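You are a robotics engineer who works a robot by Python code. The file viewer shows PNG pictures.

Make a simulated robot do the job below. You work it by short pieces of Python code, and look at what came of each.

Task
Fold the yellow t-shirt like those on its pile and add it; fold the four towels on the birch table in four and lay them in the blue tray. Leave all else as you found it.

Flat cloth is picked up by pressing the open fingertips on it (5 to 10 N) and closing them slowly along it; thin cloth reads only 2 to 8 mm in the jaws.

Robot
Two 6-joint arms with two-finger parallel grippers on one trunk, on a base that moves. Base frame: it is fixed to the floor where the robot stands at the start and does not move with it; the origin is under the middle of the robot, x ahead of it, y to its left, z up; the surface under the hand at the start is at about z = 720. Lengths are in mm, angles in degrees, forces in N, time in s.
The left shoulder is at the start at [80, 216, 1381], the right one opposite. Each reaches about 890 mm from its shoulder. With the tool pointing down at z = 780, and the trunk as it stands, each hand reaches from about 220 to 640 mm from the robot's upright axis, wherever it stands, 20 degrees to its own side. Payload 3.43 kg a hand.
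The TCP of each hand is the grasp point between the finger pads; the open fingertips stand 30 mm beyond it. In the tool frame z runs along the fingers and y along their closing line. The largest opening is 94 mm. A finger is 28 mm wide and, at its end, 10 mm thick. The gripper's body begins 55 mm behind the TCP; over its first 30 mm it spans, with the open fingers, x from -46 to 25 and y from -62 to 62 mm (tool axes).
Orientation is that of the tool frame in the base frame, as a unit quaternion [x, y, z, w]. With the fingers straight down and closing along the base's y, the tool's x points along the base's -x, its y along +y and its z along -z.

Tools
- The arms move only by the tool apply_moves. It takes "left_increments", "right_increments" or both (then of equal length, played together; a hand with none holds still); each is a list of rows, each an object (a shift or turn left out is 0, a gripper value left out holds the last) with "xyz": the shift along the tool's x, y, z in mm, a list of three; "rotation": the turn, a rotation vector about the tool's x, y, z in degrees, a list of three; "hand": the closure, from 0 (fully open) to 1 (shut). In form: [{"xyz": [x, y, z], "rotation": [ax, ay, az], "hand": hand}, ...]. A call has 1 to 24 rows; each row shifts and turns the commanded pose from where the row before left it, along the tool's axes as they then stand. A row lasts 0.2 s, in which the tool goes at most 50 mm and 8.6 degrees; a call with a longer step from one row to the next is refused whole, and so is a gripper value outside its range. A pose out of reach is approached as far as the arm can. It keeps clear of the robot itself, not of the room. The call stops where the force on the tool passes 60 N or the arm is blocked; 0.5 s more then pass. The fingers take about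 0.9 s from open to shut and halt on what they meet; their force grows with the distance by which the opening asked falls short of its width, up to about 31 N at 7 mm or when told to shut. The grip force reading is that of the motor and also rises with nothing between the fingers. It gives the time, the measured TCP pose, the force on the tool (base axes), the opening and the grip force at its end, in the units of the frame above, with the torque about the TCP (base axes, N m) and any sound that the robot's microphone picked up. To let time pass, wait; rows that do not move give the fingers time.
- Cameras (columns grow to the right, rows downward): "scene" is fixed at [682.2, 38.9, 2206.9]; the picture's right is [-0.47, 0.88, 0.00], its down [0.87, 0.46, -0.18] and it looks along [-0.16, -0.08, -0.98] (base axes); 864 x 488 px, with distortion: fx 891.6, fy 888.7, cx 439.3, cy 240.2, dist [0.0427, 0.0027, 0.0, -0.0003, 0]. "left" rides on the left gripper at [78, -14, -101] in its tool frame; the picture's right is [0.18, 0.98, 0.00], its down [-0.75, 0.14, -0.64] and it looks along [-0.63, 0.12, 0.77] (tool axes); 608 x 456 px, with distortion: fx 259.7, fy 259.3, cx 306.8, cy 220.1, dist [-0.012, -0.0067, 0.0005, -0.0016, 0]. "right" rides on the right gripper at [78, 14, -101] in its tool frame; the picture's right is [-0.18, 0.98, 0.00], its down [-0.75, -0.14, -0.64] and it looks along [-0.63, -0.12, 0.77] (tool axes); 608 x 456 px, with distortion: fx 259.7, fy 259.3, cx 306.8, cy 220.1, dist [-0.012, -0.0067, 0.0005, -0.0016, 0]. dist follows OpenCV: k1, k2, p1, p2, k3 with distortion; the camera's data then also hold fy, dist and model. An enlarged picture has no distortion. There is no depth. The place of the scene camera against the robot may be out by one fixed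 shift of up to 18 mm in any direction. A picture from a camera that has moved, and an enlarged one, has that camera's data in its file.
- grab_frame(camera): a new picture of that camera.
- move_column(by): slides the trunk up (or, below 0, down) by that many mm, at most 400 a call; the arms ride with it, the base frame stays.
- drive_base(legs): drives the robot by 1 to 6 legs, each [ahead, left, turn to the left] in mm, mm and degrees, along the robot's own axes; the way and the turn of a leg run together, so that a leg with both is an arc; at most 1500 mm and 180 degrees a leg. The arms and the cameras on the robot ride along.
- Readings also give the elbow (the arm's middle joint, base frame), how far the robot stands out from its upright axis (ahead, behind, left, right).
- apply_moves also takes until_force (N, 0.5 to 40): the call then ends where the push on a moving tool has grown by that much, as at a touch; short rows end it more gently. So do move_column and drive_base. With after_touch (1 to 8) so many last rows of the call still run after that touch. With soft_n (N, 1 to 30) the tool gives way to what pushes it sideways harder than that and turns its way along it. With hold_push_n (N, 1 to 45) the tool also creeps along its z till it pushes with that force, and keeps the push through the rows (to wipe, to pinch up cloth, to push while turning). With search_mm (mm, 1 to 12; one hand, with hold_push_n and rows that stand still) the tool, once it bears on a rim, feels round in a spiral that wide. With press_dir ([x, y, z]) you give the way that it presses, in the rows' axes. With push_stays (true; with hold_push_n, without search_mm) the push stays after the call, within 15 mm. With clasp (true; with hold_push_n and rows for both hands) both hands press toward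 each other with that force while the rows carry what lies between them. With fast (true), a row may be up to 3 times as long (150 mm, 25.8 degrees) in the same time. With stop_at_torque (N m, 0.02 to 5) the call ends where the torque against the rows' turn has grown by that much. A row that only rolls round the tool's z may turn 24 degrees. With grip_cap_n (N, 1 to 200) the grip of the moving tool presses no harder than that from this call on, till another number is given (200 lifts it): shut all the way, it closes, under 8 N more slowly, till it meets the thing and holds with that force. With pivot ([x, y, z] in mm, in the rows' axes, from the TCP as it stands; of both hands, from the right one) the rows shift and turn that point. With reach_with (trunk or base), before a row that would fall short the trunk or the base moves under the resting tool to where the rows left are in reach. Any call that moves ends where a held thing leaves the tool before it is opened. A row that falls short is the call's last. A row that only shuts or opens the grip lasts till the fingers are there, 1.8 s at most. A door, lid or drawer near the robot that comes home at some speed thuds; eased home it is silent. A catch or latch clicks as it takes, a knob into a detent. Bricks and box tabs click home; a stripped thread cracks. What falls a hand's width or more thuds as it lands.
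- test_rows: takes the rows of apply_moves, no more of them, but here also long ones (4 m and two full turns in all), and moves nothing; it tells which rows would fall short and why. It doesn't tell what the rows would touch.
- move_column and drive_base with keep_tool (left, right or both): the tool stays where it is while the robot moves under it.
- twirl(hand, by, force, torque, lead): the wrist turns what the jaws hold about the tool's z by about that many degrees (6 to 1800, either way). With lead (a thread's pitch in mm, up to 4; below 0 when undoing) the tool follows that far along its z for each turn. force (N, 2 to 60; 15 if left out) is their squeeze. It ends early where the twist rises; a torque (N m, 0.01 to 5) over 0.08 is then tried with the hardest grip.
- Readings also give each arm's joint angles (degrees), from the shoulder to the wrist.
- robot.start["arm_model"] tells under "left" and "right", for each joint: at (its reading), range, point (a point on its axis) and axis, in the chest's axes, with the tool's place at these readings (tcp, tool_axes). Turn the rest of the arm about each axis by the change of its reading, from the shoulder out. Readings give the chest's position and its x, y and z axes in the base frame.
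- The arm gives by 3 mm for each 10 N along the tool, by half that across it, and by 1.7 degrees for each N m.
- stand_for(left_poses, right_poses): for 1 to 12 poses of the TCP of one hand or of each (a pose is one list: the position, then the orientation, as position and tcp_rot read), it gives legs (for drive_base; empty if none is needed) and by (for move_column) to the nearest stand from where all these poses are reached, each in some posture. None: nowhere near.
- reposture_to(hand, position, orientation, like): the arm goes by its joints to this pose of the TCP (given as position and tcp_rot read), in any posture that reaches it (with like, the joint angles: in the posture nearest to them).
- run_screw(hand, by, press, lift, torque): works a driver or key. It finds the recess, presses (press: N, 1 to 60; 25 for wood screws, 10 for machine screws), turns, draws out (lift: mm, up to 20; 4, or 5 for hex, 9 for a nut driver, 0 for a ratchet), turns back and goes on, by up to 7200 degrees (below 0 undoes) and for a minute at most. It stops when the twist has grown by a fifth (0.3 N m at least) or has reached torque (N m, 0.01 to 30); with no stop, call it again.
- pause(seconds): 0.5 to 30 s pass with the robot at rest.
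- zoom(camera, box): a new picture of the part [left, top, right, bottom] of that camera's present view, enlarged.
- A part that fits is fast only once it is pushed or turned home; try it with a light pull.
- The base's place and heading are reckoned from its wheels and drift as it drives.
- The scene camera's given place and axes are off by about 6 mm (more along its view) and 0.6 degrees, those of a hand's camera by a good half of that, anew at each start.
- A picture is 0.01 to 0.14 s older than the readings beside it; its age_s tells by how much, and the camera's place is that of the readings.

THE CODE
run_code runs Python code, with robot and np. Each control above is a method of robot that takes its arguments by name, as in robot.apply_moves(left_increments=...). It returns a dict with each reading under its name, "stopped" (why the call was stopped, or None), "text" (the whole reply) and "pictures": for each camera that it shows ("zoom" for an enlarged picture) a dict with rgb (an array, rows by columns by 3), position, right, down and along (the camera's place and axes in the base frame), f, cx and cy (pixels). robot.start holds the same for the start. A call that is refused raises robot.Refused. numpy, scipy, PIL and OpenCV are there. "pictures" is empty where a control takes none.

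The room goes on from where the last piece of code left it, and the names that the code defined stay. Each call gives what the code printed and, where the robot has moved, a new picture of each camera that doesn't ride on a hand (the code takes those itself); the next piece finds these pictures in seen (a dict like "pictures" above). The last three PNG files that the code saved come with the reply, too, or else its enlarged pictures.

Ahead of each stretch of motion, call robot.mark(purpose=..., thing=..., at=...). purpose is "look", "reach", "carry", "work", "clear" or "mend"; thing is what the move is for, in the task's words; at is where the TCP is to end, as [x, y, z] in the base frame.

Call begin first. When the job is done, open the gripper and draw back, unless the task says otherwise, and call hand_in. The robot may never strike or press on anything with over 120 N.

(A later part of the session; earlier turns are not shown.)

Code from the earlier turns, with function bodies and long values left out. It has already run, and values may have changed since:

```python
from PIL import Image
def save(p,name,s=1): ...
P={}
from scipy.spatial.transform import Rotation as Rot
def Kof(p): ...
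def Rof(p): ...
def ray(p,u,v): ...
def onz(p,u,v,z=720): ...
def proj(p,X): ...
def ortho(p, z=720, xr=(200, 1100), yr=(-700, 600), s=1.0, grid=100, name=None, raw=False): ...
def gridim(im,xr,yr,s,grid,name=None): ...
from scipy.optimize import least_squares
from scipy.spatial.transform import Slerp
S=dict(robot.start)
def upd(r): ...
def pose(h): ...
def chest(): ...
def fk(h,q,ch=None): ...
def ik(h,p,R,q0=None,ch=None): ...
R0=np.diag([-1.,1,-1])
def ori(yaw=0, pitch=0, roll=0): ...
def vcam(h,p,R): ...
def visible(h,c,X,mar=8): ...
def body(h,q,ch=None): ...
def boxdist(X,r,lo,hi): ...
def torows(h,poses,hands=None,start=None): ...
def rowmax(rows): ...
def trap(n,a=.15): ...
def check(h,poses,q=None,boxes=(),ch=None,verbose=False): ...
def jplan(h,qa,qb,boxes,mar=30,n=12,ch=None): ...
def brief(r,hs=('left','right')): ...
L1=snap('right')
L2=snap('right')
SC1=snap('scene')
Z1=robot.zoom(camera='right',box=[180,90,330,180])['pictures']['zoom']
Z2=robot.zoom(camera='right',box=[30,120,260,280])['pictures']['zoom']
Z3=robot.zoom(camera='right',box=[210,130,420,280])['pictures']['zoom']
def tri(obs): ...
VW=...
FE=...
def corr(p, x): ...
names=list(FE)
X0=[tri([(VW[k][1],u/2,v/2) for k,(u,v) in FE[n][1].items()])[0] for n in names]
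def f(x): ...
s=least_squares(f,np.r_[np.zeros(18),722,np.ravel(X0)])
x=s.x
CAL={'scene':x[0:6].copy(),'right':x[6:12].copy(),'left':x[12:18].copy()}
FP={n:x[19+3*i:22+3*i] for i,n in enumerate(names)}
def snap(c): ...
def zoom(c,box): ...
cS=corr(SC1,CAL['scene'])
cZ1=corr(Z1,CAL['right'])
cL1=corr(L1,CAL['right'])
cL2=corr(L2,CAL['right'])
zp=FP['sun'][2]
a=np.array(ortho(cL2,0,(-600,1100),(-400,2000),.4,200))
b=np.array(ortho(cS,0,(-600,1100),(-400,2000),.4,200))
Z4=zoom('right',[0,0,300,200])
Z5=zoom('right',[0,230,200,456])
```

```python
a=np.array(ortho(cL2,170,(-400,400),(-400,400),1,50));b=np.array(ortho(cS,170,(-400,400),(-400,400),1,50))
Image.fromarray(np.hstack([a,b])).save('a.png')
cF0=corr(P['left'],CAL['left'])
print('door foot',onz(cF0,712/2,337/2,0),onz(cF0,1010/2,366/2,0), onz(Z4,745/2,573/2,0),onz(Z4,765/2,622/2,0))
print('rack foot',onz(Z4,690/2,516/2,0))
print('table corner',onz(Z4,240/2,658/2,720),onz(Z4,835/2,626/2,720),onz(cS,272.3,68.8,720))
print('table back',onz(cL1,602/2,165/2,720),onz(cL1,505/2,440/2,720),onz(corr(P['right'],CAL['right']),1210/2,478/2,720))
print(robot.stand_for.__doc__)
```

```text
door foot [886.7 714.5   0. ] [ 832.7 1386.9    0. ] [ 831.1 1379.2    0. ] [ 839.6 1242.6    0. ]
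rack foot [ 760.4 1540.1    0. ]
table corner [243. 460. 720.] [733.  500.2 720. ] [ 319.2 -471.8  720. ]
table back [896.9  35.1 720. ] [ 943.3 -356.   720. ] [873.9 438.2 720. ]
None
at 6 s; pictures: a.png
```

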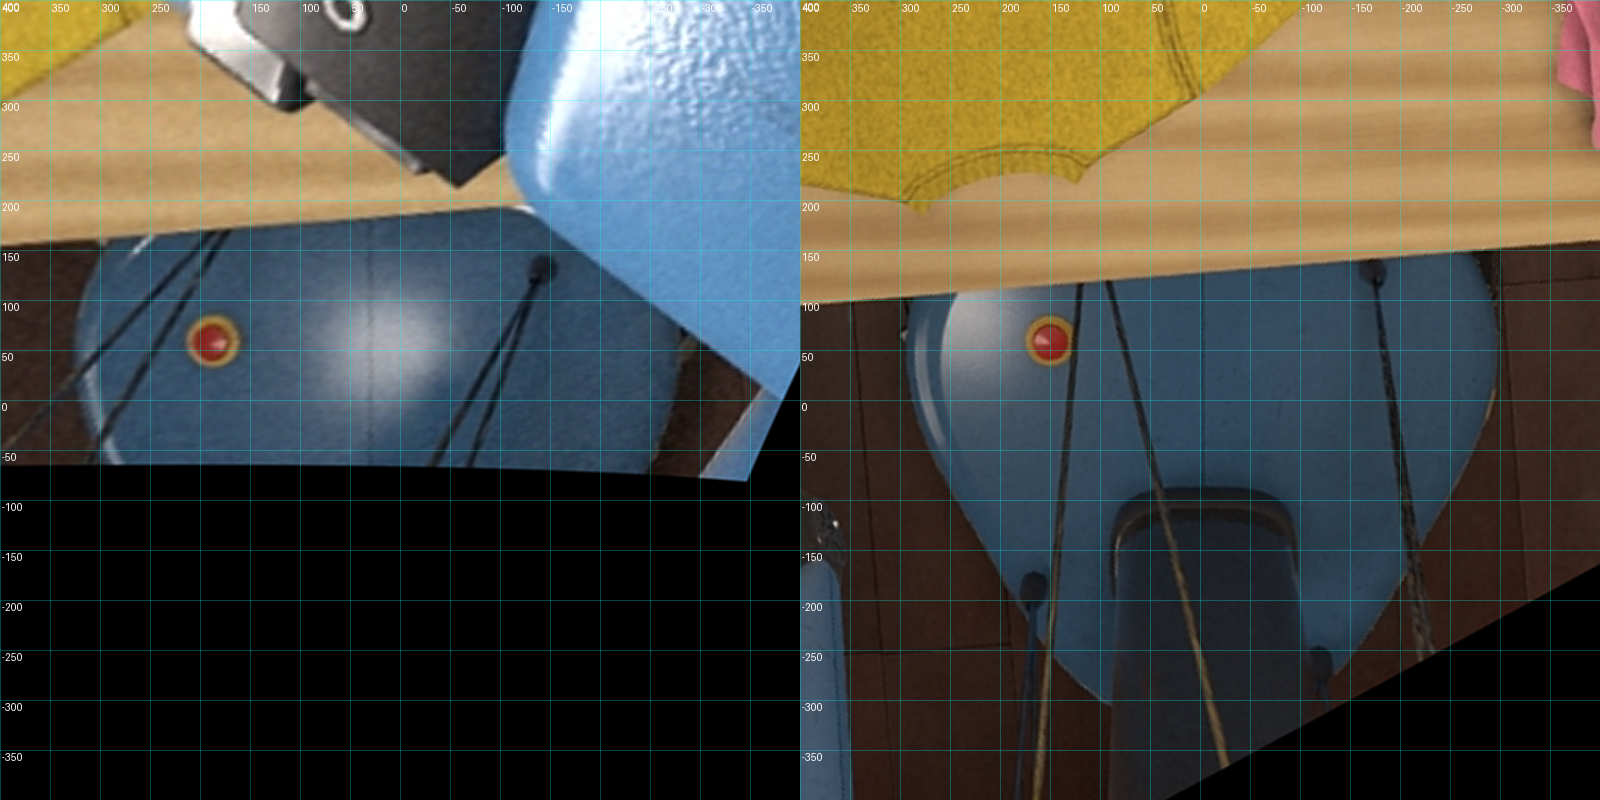

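```python
from scipy.interpolate import PchipInterpolator, CubicSpline
from scipy.spatial.transform import RotationSpline
ZT=720.
TO=np.array([243,460.,0]);TA=np.radians(4.67)
def Rz(d): return Rot.from_euler('z',d,degrees=True).as_matrix()
TR=Rz(4.67)
def toT(X): return (np.atleast_2d(X)-TO)@TR
def frT(a,b,z): return TO+TR@np.array([a,b,z],float)
OBS={'shelf':((340,-1500,1083),(645,-280,1101)),'wall':((645,-3000,0),(900,3000,3000)),'tray':((345,-800,1101),(640,-535,1187)),'pile':((368,-492,1101),(618,-295,1137)),'grey':((370,-1200,1101),(640,-815,1160))}
def clear(h,q,ch=None):
    X,r=body(h,q,ch);Xt=toT(X);d={k:boxdist(Xt,r,*b) for k,b in OBS.items()}
    k=np.ones(len(X),bool);k[8:12]=False
    d['table']=boxdist(Xt[k],r[k],(0,-935,660),(630,0,ZT))
    return d
def chest_at(x,y,th,z): return np.array([x,y,z],float),Rz(th)
def simulate(paths,ch=None,q0=None,verbose=False):
    qs={h:np.array(q0[h] if q0 and h in q0 else S[h+'_joint angles'],float) for h in('left','right')}
    n=max(len(v) for v in paths.values()); rep={h:dict(err=0,dq=0,clr=(999,'')) for h in paths}; aa=999
    for i in range(n):
        for h in paths:
            p,R=paths[h][min(i,len(paths[h])-1)][:2]; q,e=ik(h,np.array(p,float),R,qs[h],ch)
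            rep[h]['err']=round(max(rep[h]['err'],e),1)
            if i or not q0: rep[h]['dq']=round(max(rep[h]['dq'],np.abs(q-qs[h]).max()),1)
            qs[h]=q; d=clear(h,q,ch);k=min(d,key=d.get)
            if d[k]<rep[h]['clr'][0]: rep[h]['clr']=(round(d[k]),k,i)
            if verbose: print(h,i,np.array(p),q,round(e,1),k,round(d[k]))
        A,ra=body('left',qs['left'],ch);B,rb=body('right',qs['right'],ch)
        aa=min(aa,(np.linalg.norm(A[:,None]-B[None],axis=2)-ra[:,None]-rb[None]).min())
    return rep,round(aa),qs
def tipof(p,R): return np.array(p)+30*R[:,2]
def tcp(tip,R): return np.array(tip,float)-30*R[:,2]
def lean(yaw,dirdeg=0,ang=0):
    # tool down with given yaw; then fingers tipped by ang toward the horizontal direction dirdeg
    d=np.radians(dirdeg); ax=np.array([np.sin(d),-np.cos(d),0])
    return Rot.from_rotvec(ax*np.radians(ang)).as_matrix()@Rz(yaw)@R0
SO=np.array([333,160.5,0]);SA=10.95
def sh(u,v,h=0): return SO+Rz(SA)@np.array([u,v,ZT+h])
def mk(tip,R): return (tcp(tip,R),R)
HL=SA-90
for z in (1320,1290,1250):
    ch=chest_at(500,735,HL,z)
    pl=[mk(sh(478,158,80),lean(SA)),mk(sh(478,158),lean(SA)),mk(sh(478,100,50),lean(SA,HL+180,15)),mk(sh(478,50,12),lean(SA,HL+180,30))]
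    pr=[mk(sh(128,250,80),lean(SA)),mk(sh(128,250),lean(SA)),mk(sh(128,100,100),lean(SA,HL+180,5)),mk(sh(128,-35,12),lean(SA,HL+180,20))]
    print(z,simulate({'left':pl,'right':pr},ch,{'left':[0,0,0,100,0,-100,60],'right':[0,0,0,100,0,-100,60]},True)[:2])
```

```text
left 0 [772.3 406.4 830. ] [  -2.1   -8.2    0.   119.1    0.  -110.9   92.1] 0.0 wall 54
right 0 [411.2 430.3 830. ] [ -19.2  -21.5    0.   130.    -0.  -108.5  -70.8] 0.0 table 157
left 1 [772.3 406.4 750. ] [ -2.1  -9.8   0.  106.1   0.  -96.3  92.1] 0.0 wall 54
right 1 [411.2 430.3 750. ] [-19.2 -22.6   0.  116.3  -0.  -93.7 -70.8] 0.0 table 77
left 2 [784.8 341.9 799. ] [  -1.5    8.7    0.    92.7    0.4 -115.    91.6] 6.5 wall 43
right 2 [440.2 280.4 849.9] [ -10.7    4.4    0.   108.     1.  -115.   -78.8] 10.2 shelf 130
left 3 [795.6 285.7 758. ] [  -1.2   30.     0.    50.4    0.6 -110.4   91.2] 0.0 wall 33
right 3 [467.3 140.4 760.2] [ -7.1  45.8   0.   24.6   2.4 -90.3 -83.3] 0.0 table 63
1320 ({'left': {'err': np.float64(6.5), 'dq': np.float64(42.3), 'clr': (33, 'wall', 3)}, 'right': {'err': np.float64(10.2), 'dq': np.float64(83.4), 'clr': (63, 'table', 3)}}, 183)
left 0 [772.3 406.4 830. ] [  -2.1   -7.5    0.   123.6    0.  -115.    92.1] 4.5 wall 54
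right 0 [411.2 430.3 830. ] [ -19.2  -20.1    0.   134.6   -0.  -114.5  -70.8] 0.0 table 157
left 1 [772.3 406.4 750. ] [  -2.1   -9.6    0.   111.3    0.  -101.7   92.1] 0.0 wall 54
right 1 [411.2 430.3 750. ] [-19.2 -22.6   0.  121.7  -0.  -99.1 -70.8] 0.0 table 77
left 2 [784.8 341.9 799. ] [  -1.5    7.1    0.    98.5    0.5 -115.    91.7] 25.6 wall 44
right 2 [440.2 280.4 849.9] [ -10.7    3.4    0.   113.1    1.1 -115.   -78.7] 27.4 shelf 141
left 3 [795.6 285.7 758. ] [  -1.2   29.3    0.    56.     0.7 -115.    91.3] 7.6 wall 32
right 3 [467.3 140.4 760.2] [  -7.1   40.8    0.    40.     2.5 -100.7  -82.9] 0.0 table 63
1290 ({'left': {'err': np.float64(25.6), 'dq': np.float64(42.5), 'clr': (32, 'wall', 3)}, 'right': {'err': np.float64(27.4), 'dq': np.float64(73.1), 'clr': (63, 'table', 3)}}, 183)
left 0 [772.3 406.4 830. ] [  -2.1   -8.8    0.   130.1    0.  -115.    92.1] 26.1 wall 55
right 0 [411.2 430.3 830. ] [ -19.2  -21.6    0.   141.3   -0.  -115.   -70.8] 19.2 table 143
left 1 [772.3 406.4 750. ] [  -2.1   -8.6    0.   117.6    0.  -109.    92.1] 0.0 wall 54
right 1 [411.2 430.3 750. ] [ -19.2  -21.8    0.   128.4   -0.  -106.6  -70.8] 0.0 table 77
left 2 [784.8 341.9 799. ] [  -1.5    5.2    0.   106.2    0.5 -115.    91.7] 49.8 wall 45
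right 2 [440.2 280.4 849.9] [ -10.7    2.4    0.   119.5    1.2 -115.   -78.6] 49.6 table 132
left 3 [795.6 285.7 758. ] [  -1.2   32.6    0.    53.6    0.7 -115.    91.3] 39.4 table 18
right 3 [467.3 140.4 760.2] [  -7.1   38.5    0.    51.4    2.6 -109.8  -82.5] 0.0 table 63
1250 ({'left': {'err': np.float64(49.8), 'dq': np.float64(52.6), 'clr': (18, 'table', 3)}, 'right': {'err': np.float64(49.6), 'dq': np.float64(68.1), 'clr': (63, 'table', 3)}}, 183)
at 6 s; pictures: none, as the robot has not moved
```

```python
def dense(h,wps,start=None,n=200):
    p0,Rs=start if start is not None else pose(h)
    W=[(p0,Rs)]+[(np.array(w[0],float),w[1]) for w in wps]
    return W
def build(paths,v=200,w=38,starts=None,acc=3,n=None,smooth=True):
    # paths: hand -> list of (tcp,R[,opening mm]); all hands have the same number of waypoints
    W={h:dense(h,paths[h],(starts or {}).get(h)) for h in paths}; m=len(next(iter(W.values())))
    seg=np.zeros(m-1)
    for h in W:
        for i in range(m-1):
            a,b=W[h][i],W[h][i+1]
            seg[i]=max(seg[i],np.linalg.norm(b[0]-a[0])/v,np.degrees(Rot.from_matrix(a[1].T@b[1]).magnitude())/w,.02)
    T=np.r_[0,np.cumsum(seg)]
    N=n or int(np.ceil(T[-1]/.2+acc*.7))
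    while True:
        k=np.arange(N); vv=np.minimum(1,np.minimum((k+.8)/acc,(N-k-.2)/acc)); ts=np.clip(np.cumsum(vv)/vv.sum()*T[-1],0,T[-1])
        out={};ok=True
        for h in W:
            tips=np.array([tipof(*x) for x in W[h]])
            f=PchipInterpolator(T,tips) if (smooth and m>2) else (lambda t,tips=tips:np.array([np.interp(t,T,tips[:,j]) for j in range(3)]))
            sl=Slerp(T,Rot.from_matrix([x[1] for x in W[h]]))
            o=[S[h+'_opening']]+[(x[2] if len(x)>2 else None) for x in paths[h]]
            out[h]=[]
            for t in ts:
                R=sl(t).as_matrix(); i=min(int(np.searchsorted(T,t-1e-9)),m-1); i=max(i,1)
                out[h].append((tcp(f(t),R),R,o[i]))
            mx=rowmax(torows(h,[x[:2] for x in out[h]],start=W[h][0]))
            if mx[0]>49 or mx[1]>8.45: ok=False
        if ok or n: return out
        N+=1
def hv(o): return None if o is None else float(np.clip(1-o/94.,0,1))
def play(tr,force=False,quiet=False,minclr=8,**kw):
    rep,aa,_=simulate(tr)
    if not quiet: print({h:(float(r['err']),float(r['dq']),r['clr']) for h,r in rep.items()},'arms',aa,'rows',len(next(iter(tr.values()))))
    if not force and (any(r['err']>4 or r['clr'][0]<minclr or r['dq']>22 for r in rep.values()) or aa<5): raise Exception('path check failed %s %s'%(rep,aa))
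    N=len(next(iter(tr.values())));nc=int(np.ceil(N/24));cuts=np.linspace(0,N,nc+1).round().astype(int)
    for a,b in zip(cuts[:-1],cuts[1:]):
        args={h+'_increments':torows(h,[x[:2] for x in tr[h][a:b]],[hv(x[2]) if len(x)>2 else None for x in tr[h][a:b]]) for h in tr}
        r=upd(robot.apply_moves(**args,**kw))
        if r['stopped']: print('STOPPED',r['stopped']); break
    return r
def go(left=None,right=None,v=200,w=38,acc=3,smooth=True,**kw):
    paths={h:x for h,x in(('left',left),('right',right)) if x is not None}
    return play(build(paths,v,w,acc=acc,smooth=smooth),**kw)
def mark(p,t,at): robot.mark(purpose=p,thing=t,at=[float(round(a,1)) for a in at])
qa=np.array(S['right_joint angles']);pb=np.array([285,-145,885.]);Rb=lean(90)
qb,e=ik('right',pb,Rb,[-19,-20,0,130,0,-108,-70]);print(qb,e)
SHW=((610,-900,1080),(1000,230,1200))
Qp=jplan('right',qa,qb,[SHW],mar=40)
N=24
trR=[fk('right',Qp(t))[:2]+(45,) for t in trap(N,.1)]
trL=build({'left':[(np.array([378,205,885.]),lean(90),36)]},n=N)['left']
print(rowmax(torows('right',[x[:2] for x in trR])),rowmax(torows('left',[x[:2] for x in trL])))
print(simulate({'left':trL,'right':trR})[:2]);print(np.array([x[0] for x in trR]).T)
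print(robot.test_rows(left_increments=torows('left',[x[:2] for x in trL]),right_increments=torows('right',[x[:2] for x in trR]))['text'])
```

```text
[ -19.1  -21.3    0.   128.8   -0.  -107.5  -70.9] 2.897768389478978e-13
(np.float64(31.0), np.float64(14.01)) (np.float64(11.2), np.float64(4.17))
({'left': {'err': np.float64(0.0), 'dq': np.float64(6.0), 'clr': (157, 'shelf', 13)}, 'right': {'err': np.float64(0.0), 'dq': np.float64(9.3), 'clr': (160, 'tray', 7)}}, 184)
[[ 517.3  512.8  505.7  498.1  490.3  482.6  474.9  467.3  459.5  451.2  442.1  432.2  421.2  409.3  396.6  383.3  369.7  356.   342.3  328.5  314.5  300.
   289.4  285. ]
 [-318.7 -313.  -304.4 -295.4 -286.2 -276.9 -267.6 -258.6 -249.8 -241.3 -233.2 -225.4 -217.7 -210.2 -202.6 -194.9 -186.9 -178.8 -170.5 -162.5 -155.  -148.9
  -145.9 -145. ]
 [1471.4 1451.  1422.6 1394.4 1366.4 1338.3 1310.2 1282.  1253.8 1225.7 1197.7 1169.8 1142.1 1114.6 1087.4 1060.5 1033.9 1007.8  982.   956.7  932.   908.
   891.6  885. ]]
every row is in reach
at 6 s; pictures: scene
```

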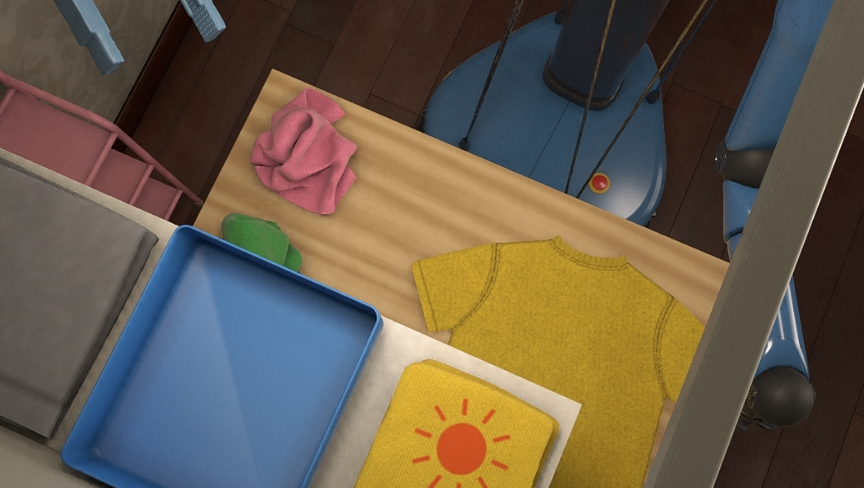

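```python
mark('reach','yellow t-shirt',sh(128,250,30))
r=play({'left':trL,'right':trR},fast=True);brief(r)
r=upd(robot.move_column(by=-51));brief(r)
l=snap('left');rr=snap('right');save(l,'a.png',1.5);save(rr,'b.png',1.5)
a=np.array(ortho(l,0,(-800,1000),(0,1800),.4,200));b=np.array(ortho(rr,0,(-800,1000),(0,1800),.4,200))
Image.fromarray(np.hstack([a,b])).save('c.png')
```

```text
{'left': (0.0, 6.0, (157, 'shelf', 13)), 'right': (0.0, 9.3, (160, 'tray', 7))} arms 184 rows 24
t 11.0 stopped None
  left [377.7 204.9 886. ] F [-0.4, 1.7, 1.7] open 36.1 g 0.2 q [  -1.9   -8.     0.   118.1    0.2 -110.    92. ]
  right [ 284.  -145.3  885.4] F [0.5, 0.2, 1.8] open 45.4 g 0.0 q [ -19.2  -21.5    0.   129.    -0.2 -107.5  -70.7]
  chest [0.2, -0.0, 1380.9]
t 12.1 stopped None
  left [378.1 205.  835.8] F [-0.5, 0.6, 0.1] open 36.1 g 0.0 q [  -1.9   -7.9    0.   118.1    0.2 -110.1   91.9]
  right [ 284.4 -145.2  834.6] F [0.0, 0.9, 1.1] open 45.4 g 0.1 q [ -19.1  -21.4    0.   129.    -0.1 -107.5  -70.6]
  chest [0.1, -0.0, 1329.9]
at 12 s; pictures: scene, a.png, b.png, c.png
```

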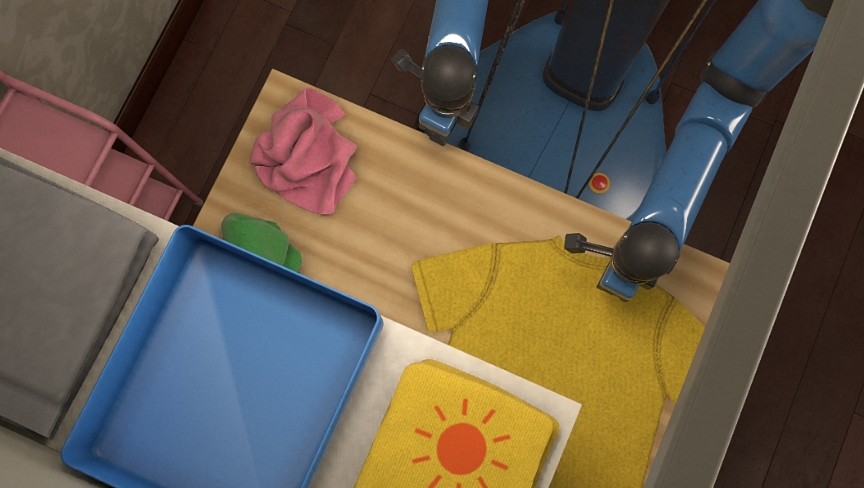

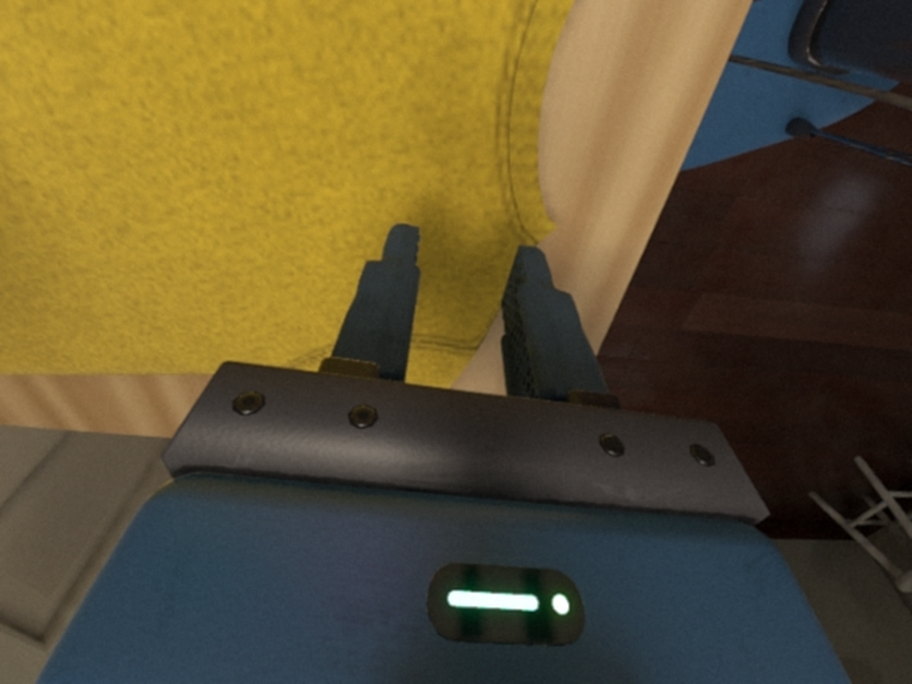

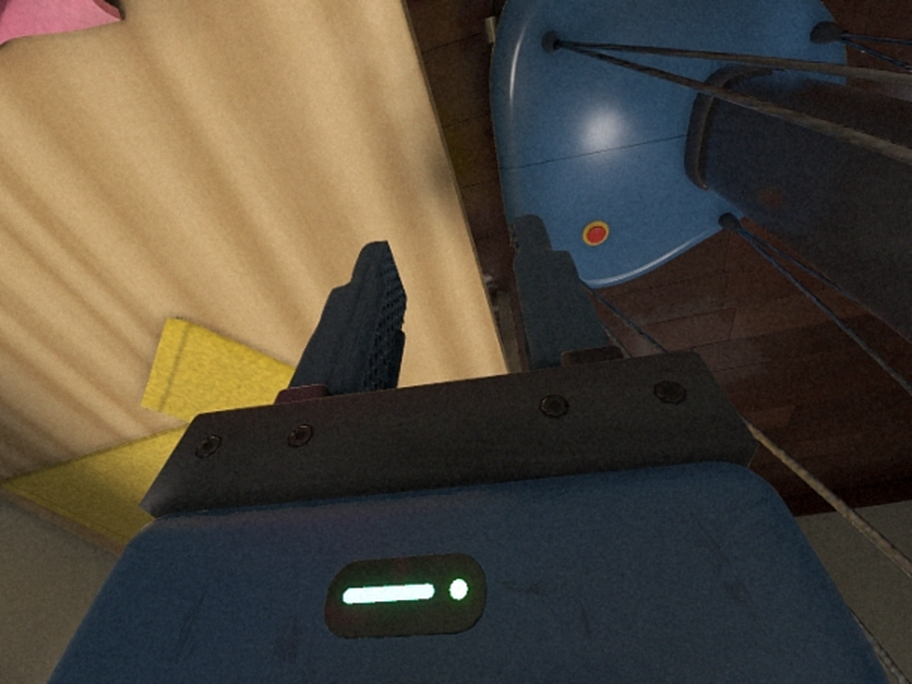

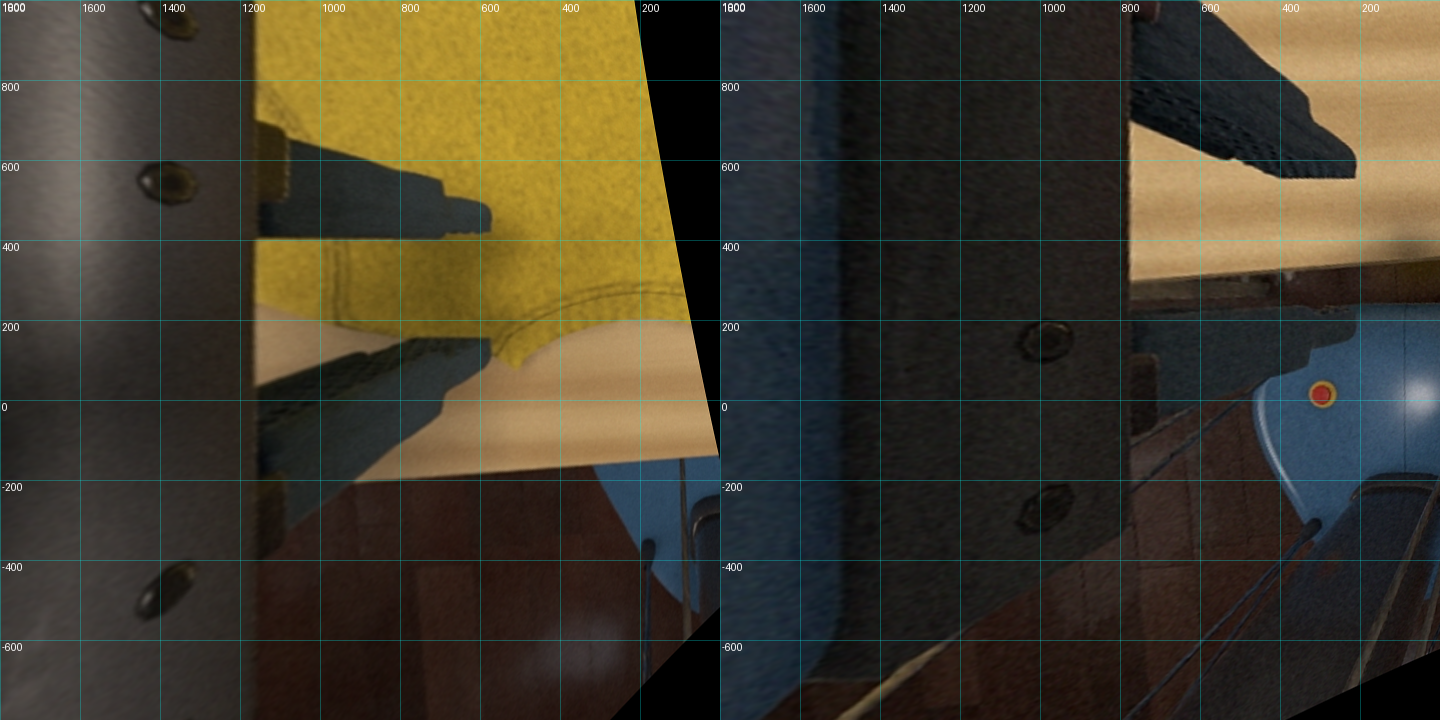

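```python
def leg(a,b):
    th=np.radians(b[2]-a[2]); d=Rz(-a[2])[:2,:2]@(np.array(b[:2],float)-np.array(a[:2],float))
    if abs(th)>1e-4:
        V=np.array([[np.sin(th),-(1-np.cos(th))],[1-np.cos(th),np.sin(th)]])/th; d=np.linalg.solve(V,d)
    return [float(d[0]),float(d[1]),float(b[2]-a[2])]
def legs(pts):
    pts=[S['robot x, y, heading']]+list(pts); return [leg(a,b) for a,b in zip(pts[:-1],pts[1:])]
lg=legs([(-110,480,-12),(90,830,-55),(440,815,-76)]);print(lg)
mark('reach','yellow t-shirt',sh(128,250,115))
r=upd(robot.drive_base(legs=lg));print(r['text'])
l=snap('left');rr=snap('right');save(l,'a.png',1.5);save(rr,'b.png',1.5)
a=np.array(ortho(l,720,(200,1000),(100,700),1.2,50));b=np.array(ortho(rr,720,(200,1000),(100,700),1.2,50))
Image.fromarray(np.hstack([a,b])).save('c.png')
```

```text
[[-159.69303912798205, 465.24268430282524, -12.1], [-27.030691771101264, 411.8448864699973, -43.0], [159.68436278983881, 314.0207796878943, -21.0]]
t: 20.7
left_position: [726.3, 481.9, 834.7]
left_tcp_rot: [-0.119, 0.993, 0.0, -0.001]
left_contact_force: [0.5, 0.4, -1.0]
left_wrist_torque: [0.02, -0.01, -0.04]
left_opening: 36.1
left_gripper_force: 0.1
left_joint angles: [-2.0, -7.9, 0.0, 118.0, 0.1, -110.0, 91.9]
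left_elbow: [662.0, 787.0, 966.0]
right_position: [363.9, 489.1, 834.5]
right_tcp_rot: [-0.118, 0.993, 0.0, -0.001]
right_contact_force: [-0.2, -0.1, 0.3]
right_wrist_torque: [-0.12, 0.01, 0.0]
right_opening: 45.4
right_gripper_force: 0.1
right_joint angles: [-19.2, -21.4, 0.0, 129.0, -0.1, -107.5, -70.6]
right_elbow: [193.0, 753.0, 979.0]
trunk travel left (down, up): [-662.0, 178.0]
robot x, y, heading: [435.2, 801.5, -76.5]
stands out: [420.0, 400.0, 360.0, 380.0]
chest position: [437.6, 799.5, 1330.0]
chest axes: [[0.238, -0.9713, -0.0006], [0.9713, 0.238, -0.001], [0.0011, -0.0003, 1.0]]
at 21 s; pictures: scene, a.png, b.png, c.png
```

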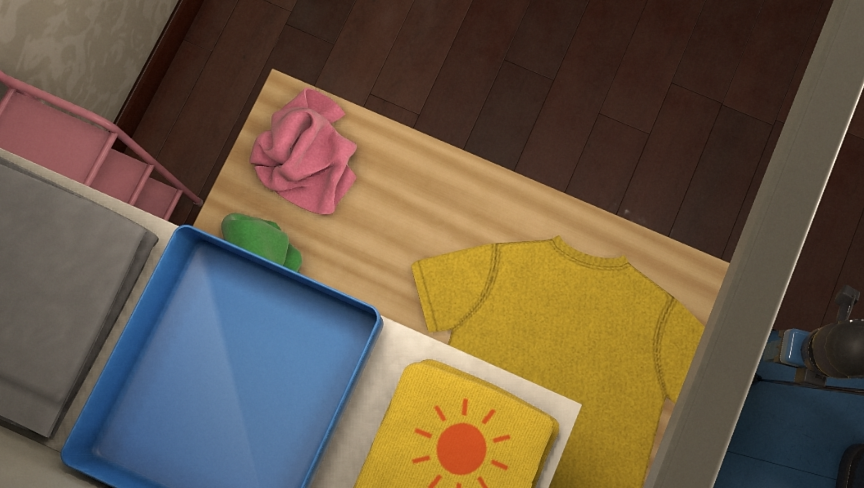

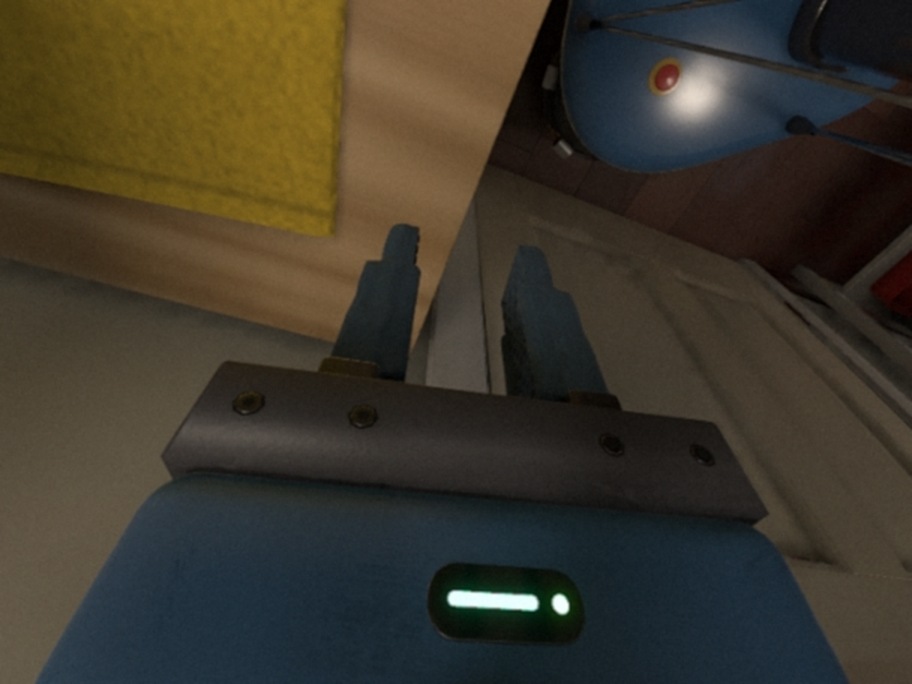

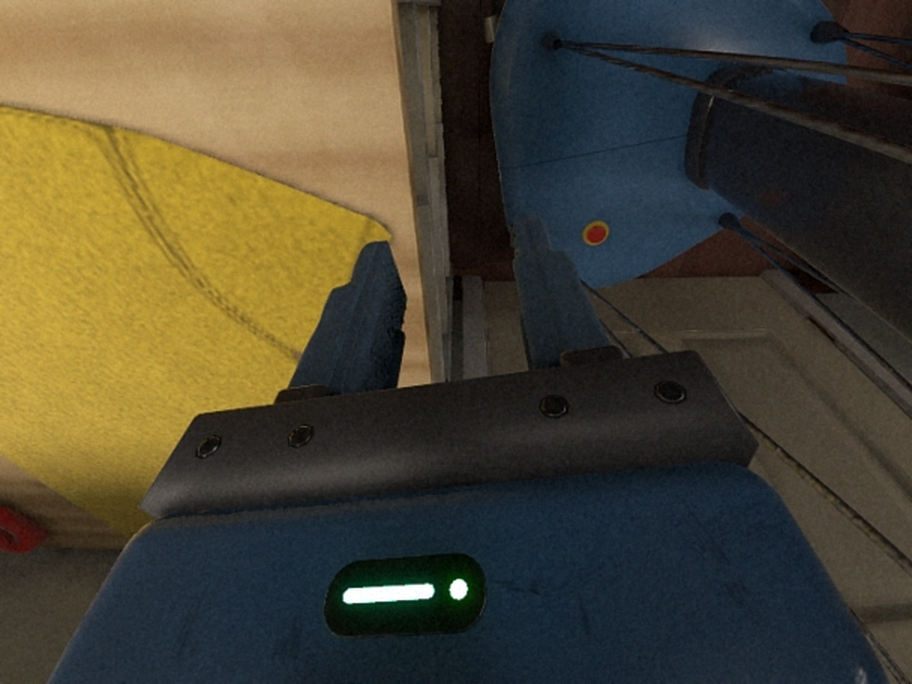

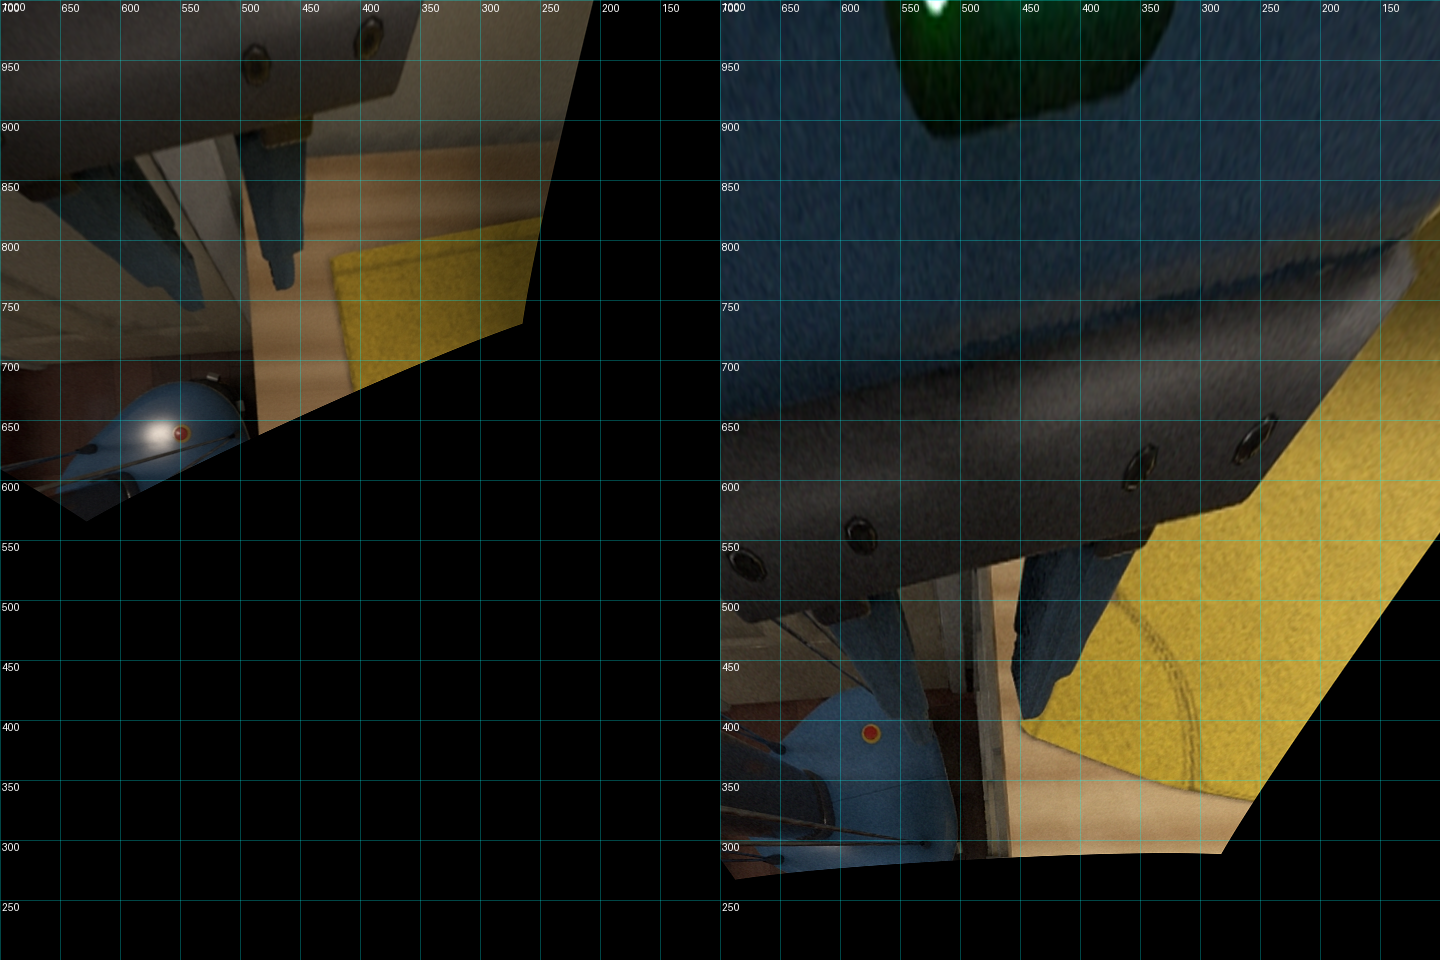

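```python
Za=zoom('right',[230,0,400,130]);Zb=zoom('right',[230,120,400,260]);Zc=zoom('left',[290,0,460,140])
def bright(p,name,g=.6,s=1.6):
    q=dict(p);q['rgb']=(255*(p['rgb']/255.)**g).astype(np.uint8);save(q,name,s)
bright(Za,'a.png');bright(Zb,'b.png');bright(Zc,'c.png')
for z in (0,50,100): print(z,toT(onz(rr,441/1.5,20/1.5,z)),toT(onz(rr,449/1.5,270/1.5,z)))
```

```text
0 [[ 64.1 -14.8   0. ]] [[615.  -27.4  -0. ]]
50 [[ 63.1 -12.7  50. ]] [[584.6 -24.7  50. ]]
100 [[ 62.1 -10.7 100. ]] [[554.3 -22.  100. ]]
at 21 s; pictures: a.png, b.png, c.png
```

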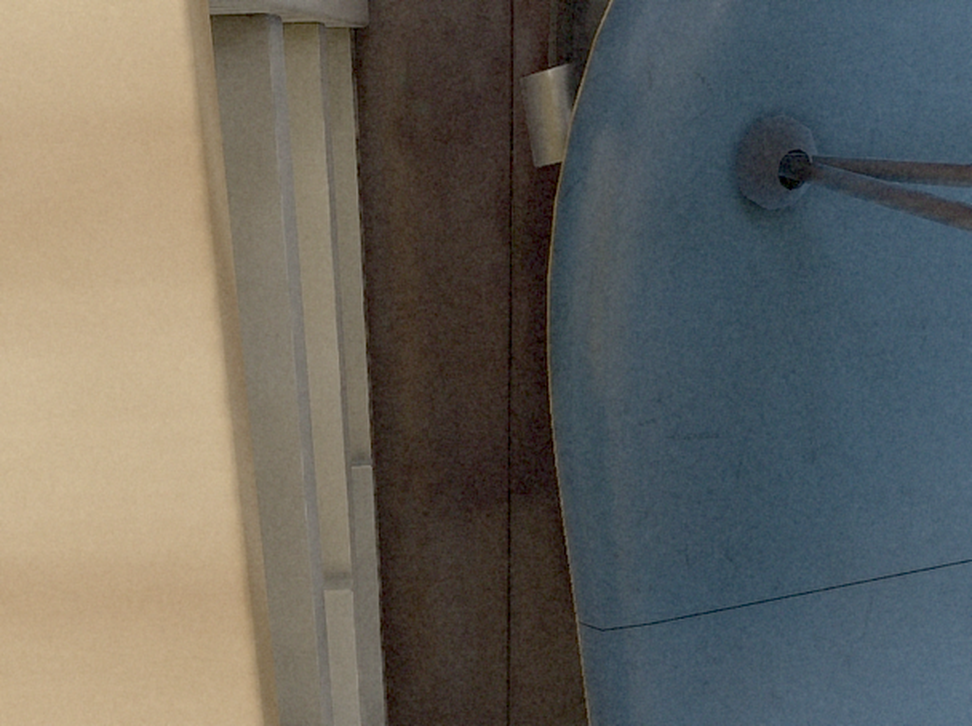

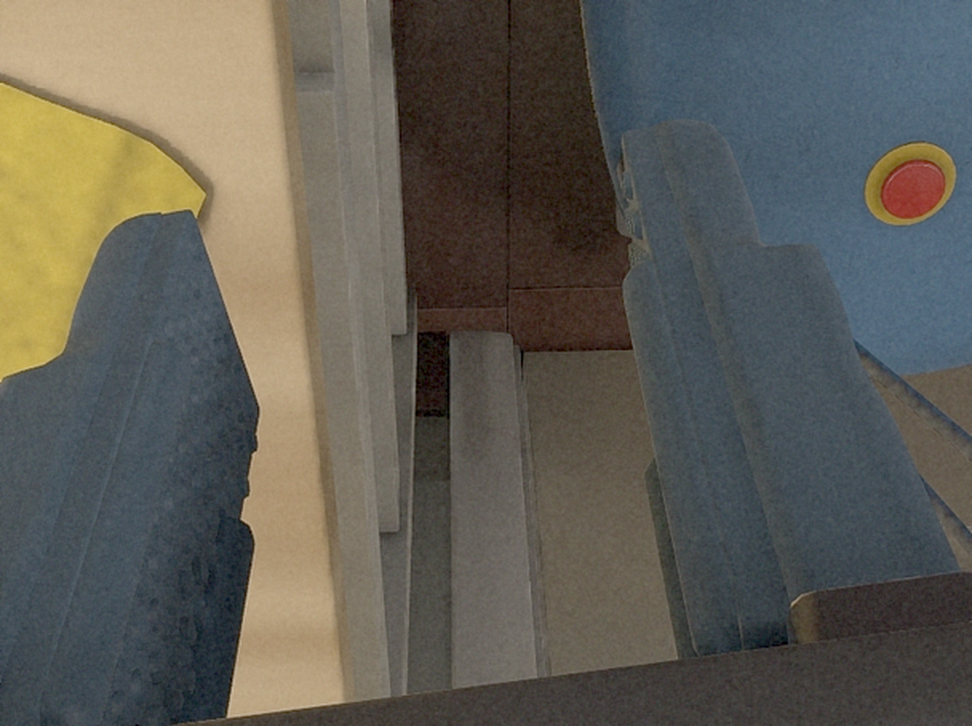

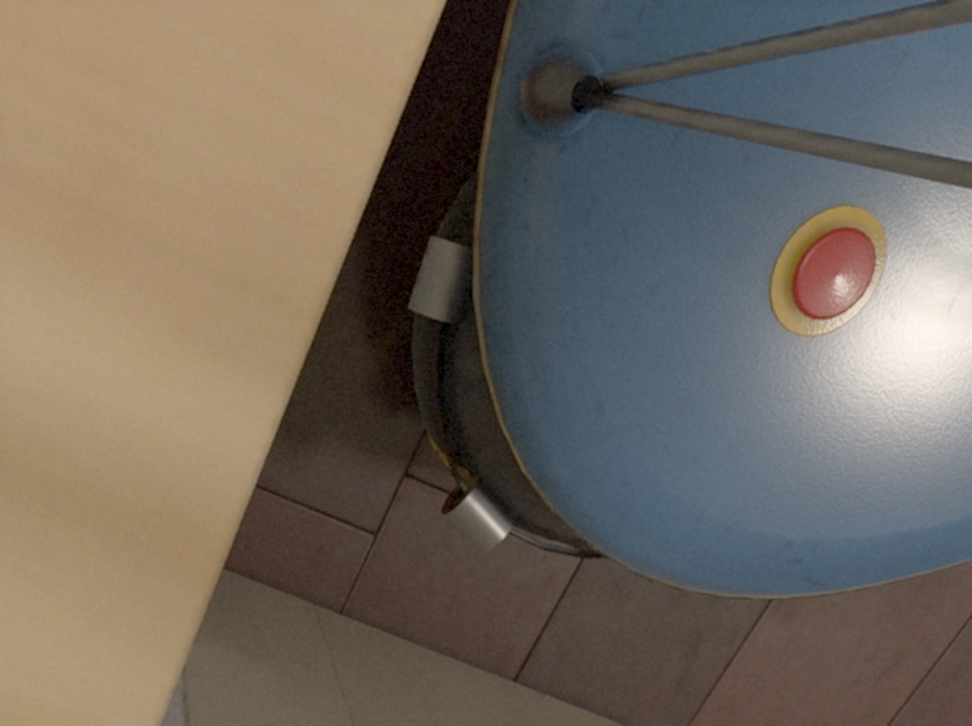

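```python
print(toT(onz(rr,484/1.5,28/1.5,100)),toT(onz(l,542/1.5,85/1.5,100)))
lg=legs([(487,755,-83)]);print(lg)
r=upd(robot.drive_base(legs=lg));brief(r);print(r['robot x, y, heading'])
l=snap('left');rr=snap('right');save(l,'a.png',1.5);save(rr,'b.png',1.5)
a=np.array(ortho(l,721,(600,950),(200,550),2,50));b=np.array(ortho(rr,721,(250,600),(200,550),2,50))
Image.fromarray(np.hstack([a,b])).save('c.png')
```

```text
[[ 75.2  62.2 100. ]] [[462.5 137.1 100. ]]
[[55.004859904363684, 42.721839327598715, -6.5]]
t 24.1 stopped stopped in leg 1: the robot was blocked (the scanner: something stands in the base's way); the commanded pose is now the measured one
  left [735.7 430.1 835.1] F [1.2, 1.5, 1.0] open 36.1 g 0.2 q [  -1.9   -7.9    0.   118.     0.1 -110.1   91.9]
  right [375.  465.6 834.5] F [-0.3, 0.2, 0.1] open 45.4 g 0.0 q [ -19.2  -21.4    0.   129.    -0.1 -107.5  -70.6]
  chest [472.2, 769.4, 1330.0]
[472.7, 768.2, -80.7]
at 24 s; pictures: scene, a.png, b.png, c.png
```

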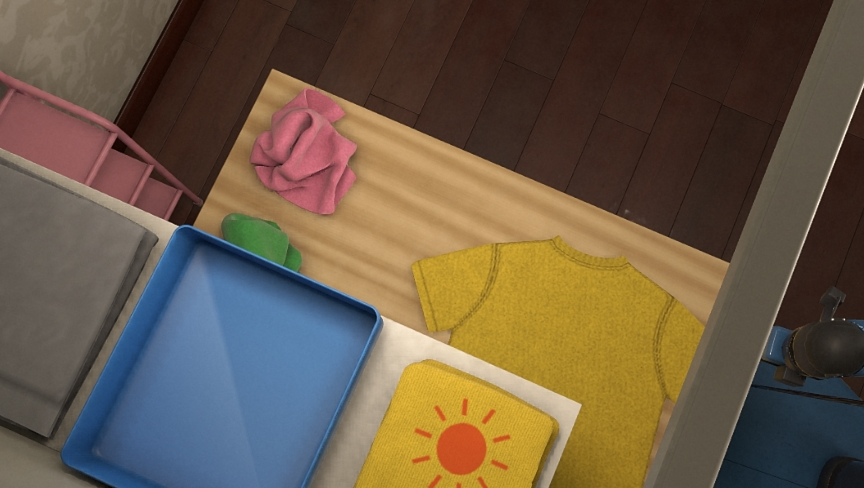

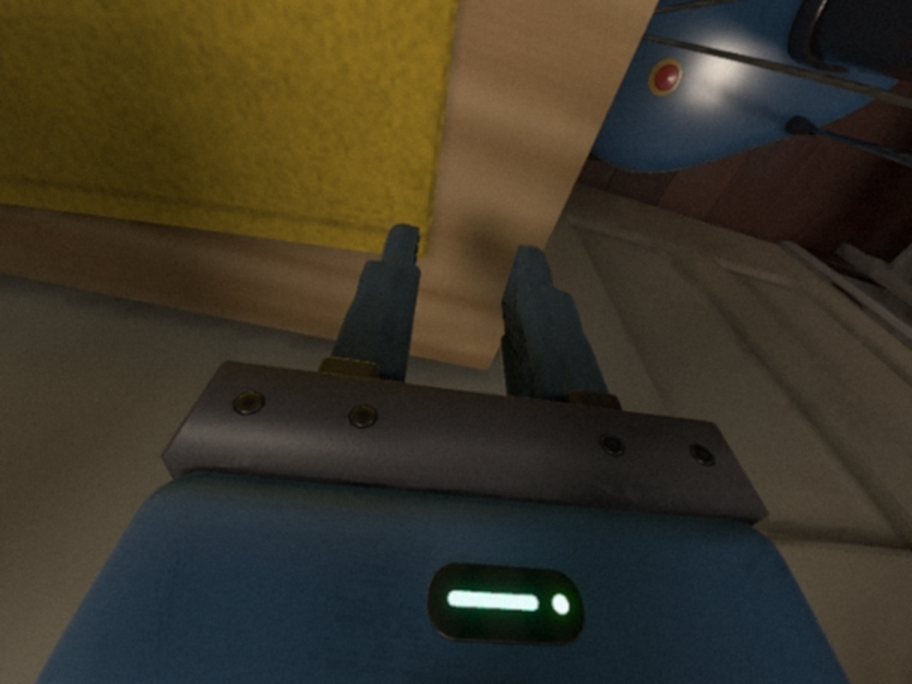

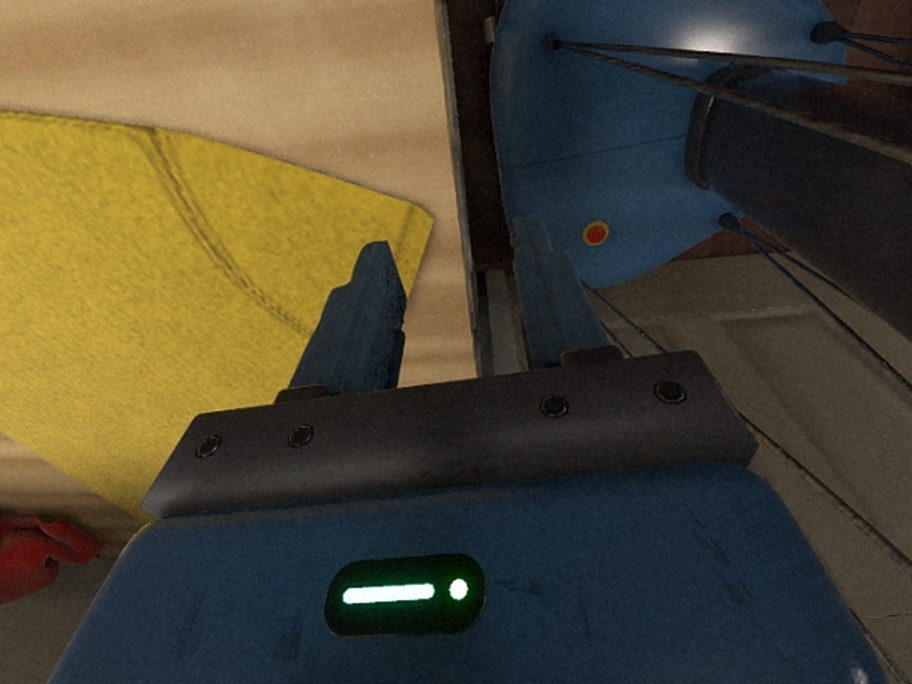

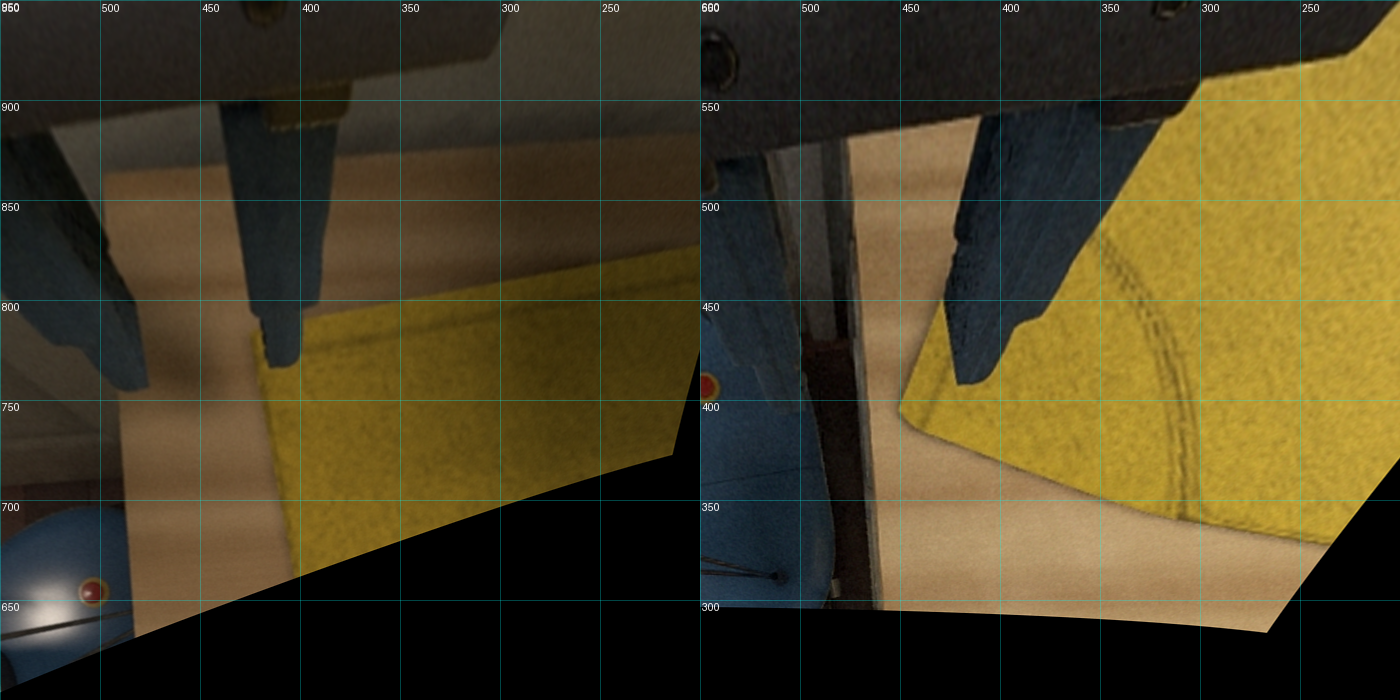

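```python
SO=np.array([328,150.5,0]);TO=np.array([238,450.,0])
def uv(X): return (np.atleast_2d(X)-SO)@Rz(SA)
def pinch(spec,force=7,steps=6,pre=4):
    # spec: hand -> horizontal base-frame direction in which the tool shifts while closing (None: close about the middle)
    args={}
    for h,d in spec.items():
        p,R=pose(h);o=S[h+'_opening'];rows=[{'xyz':[0,0,0]} for _ in range(pre)]
        st=np.zeros(3) if d is None else R.T@(np.array(d,float)/np.linalg.norm(d))*(o-4)/2/steps
        for i in range(steps+1):
            row={'xyz':[float(a) for a in (st if i>0 else np.zeros(3))]}
            row['hand']=hv(o*(1-min(i+1,steps)/steps)); rows.append(row)
        rows+=[{'xyz':[0,0,0],'hand':1.}]*2
        args[h+'_increments']=rows
    return upd(robot.apply_moves(hold_push_n=force,**args))
mark('reach','yellow t-shirt',sh(130,248,30))
Rv=lean(SA)
r=go(left=[mk(sh(476,157,35),Rv)+(33,),mk(sh(476,157,6),Rv)+(33,)],right=[mk(sh(130,248,35),Rv)+(37,),mk(sh(130,248,6),Rv)+(37,)],v=110);brief(r)
l=snap('left');rr=snap('right');save(l,'a.png',1.5);save(rr,'b.png',1.5)
```

```text
{'left': (0.0, 4.3, (56, 'wall', 4)), 'right': (0.0, 4.7, (83, 'table', 6))} arms 179 rows 7
t 25.8 stopped None
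  left [766.2 394.9 755.8] F [0.4, -0.1, 1.8] open 33.0 g 0.0 q [  2.4  -3.    0.   98.7   0.1 -95.8  89.2]
  right [408.5 418.7 756. ] F [0.0, -0.4, 2.3] open 37.5 g 0.2 q [-20.7 -13.2   0.  108.5  -0.2 -95.2 -70.9]
  chest [472.3, 769.3, 1330.0]
at 26 s; pictures: scene, a.png, b.png
```

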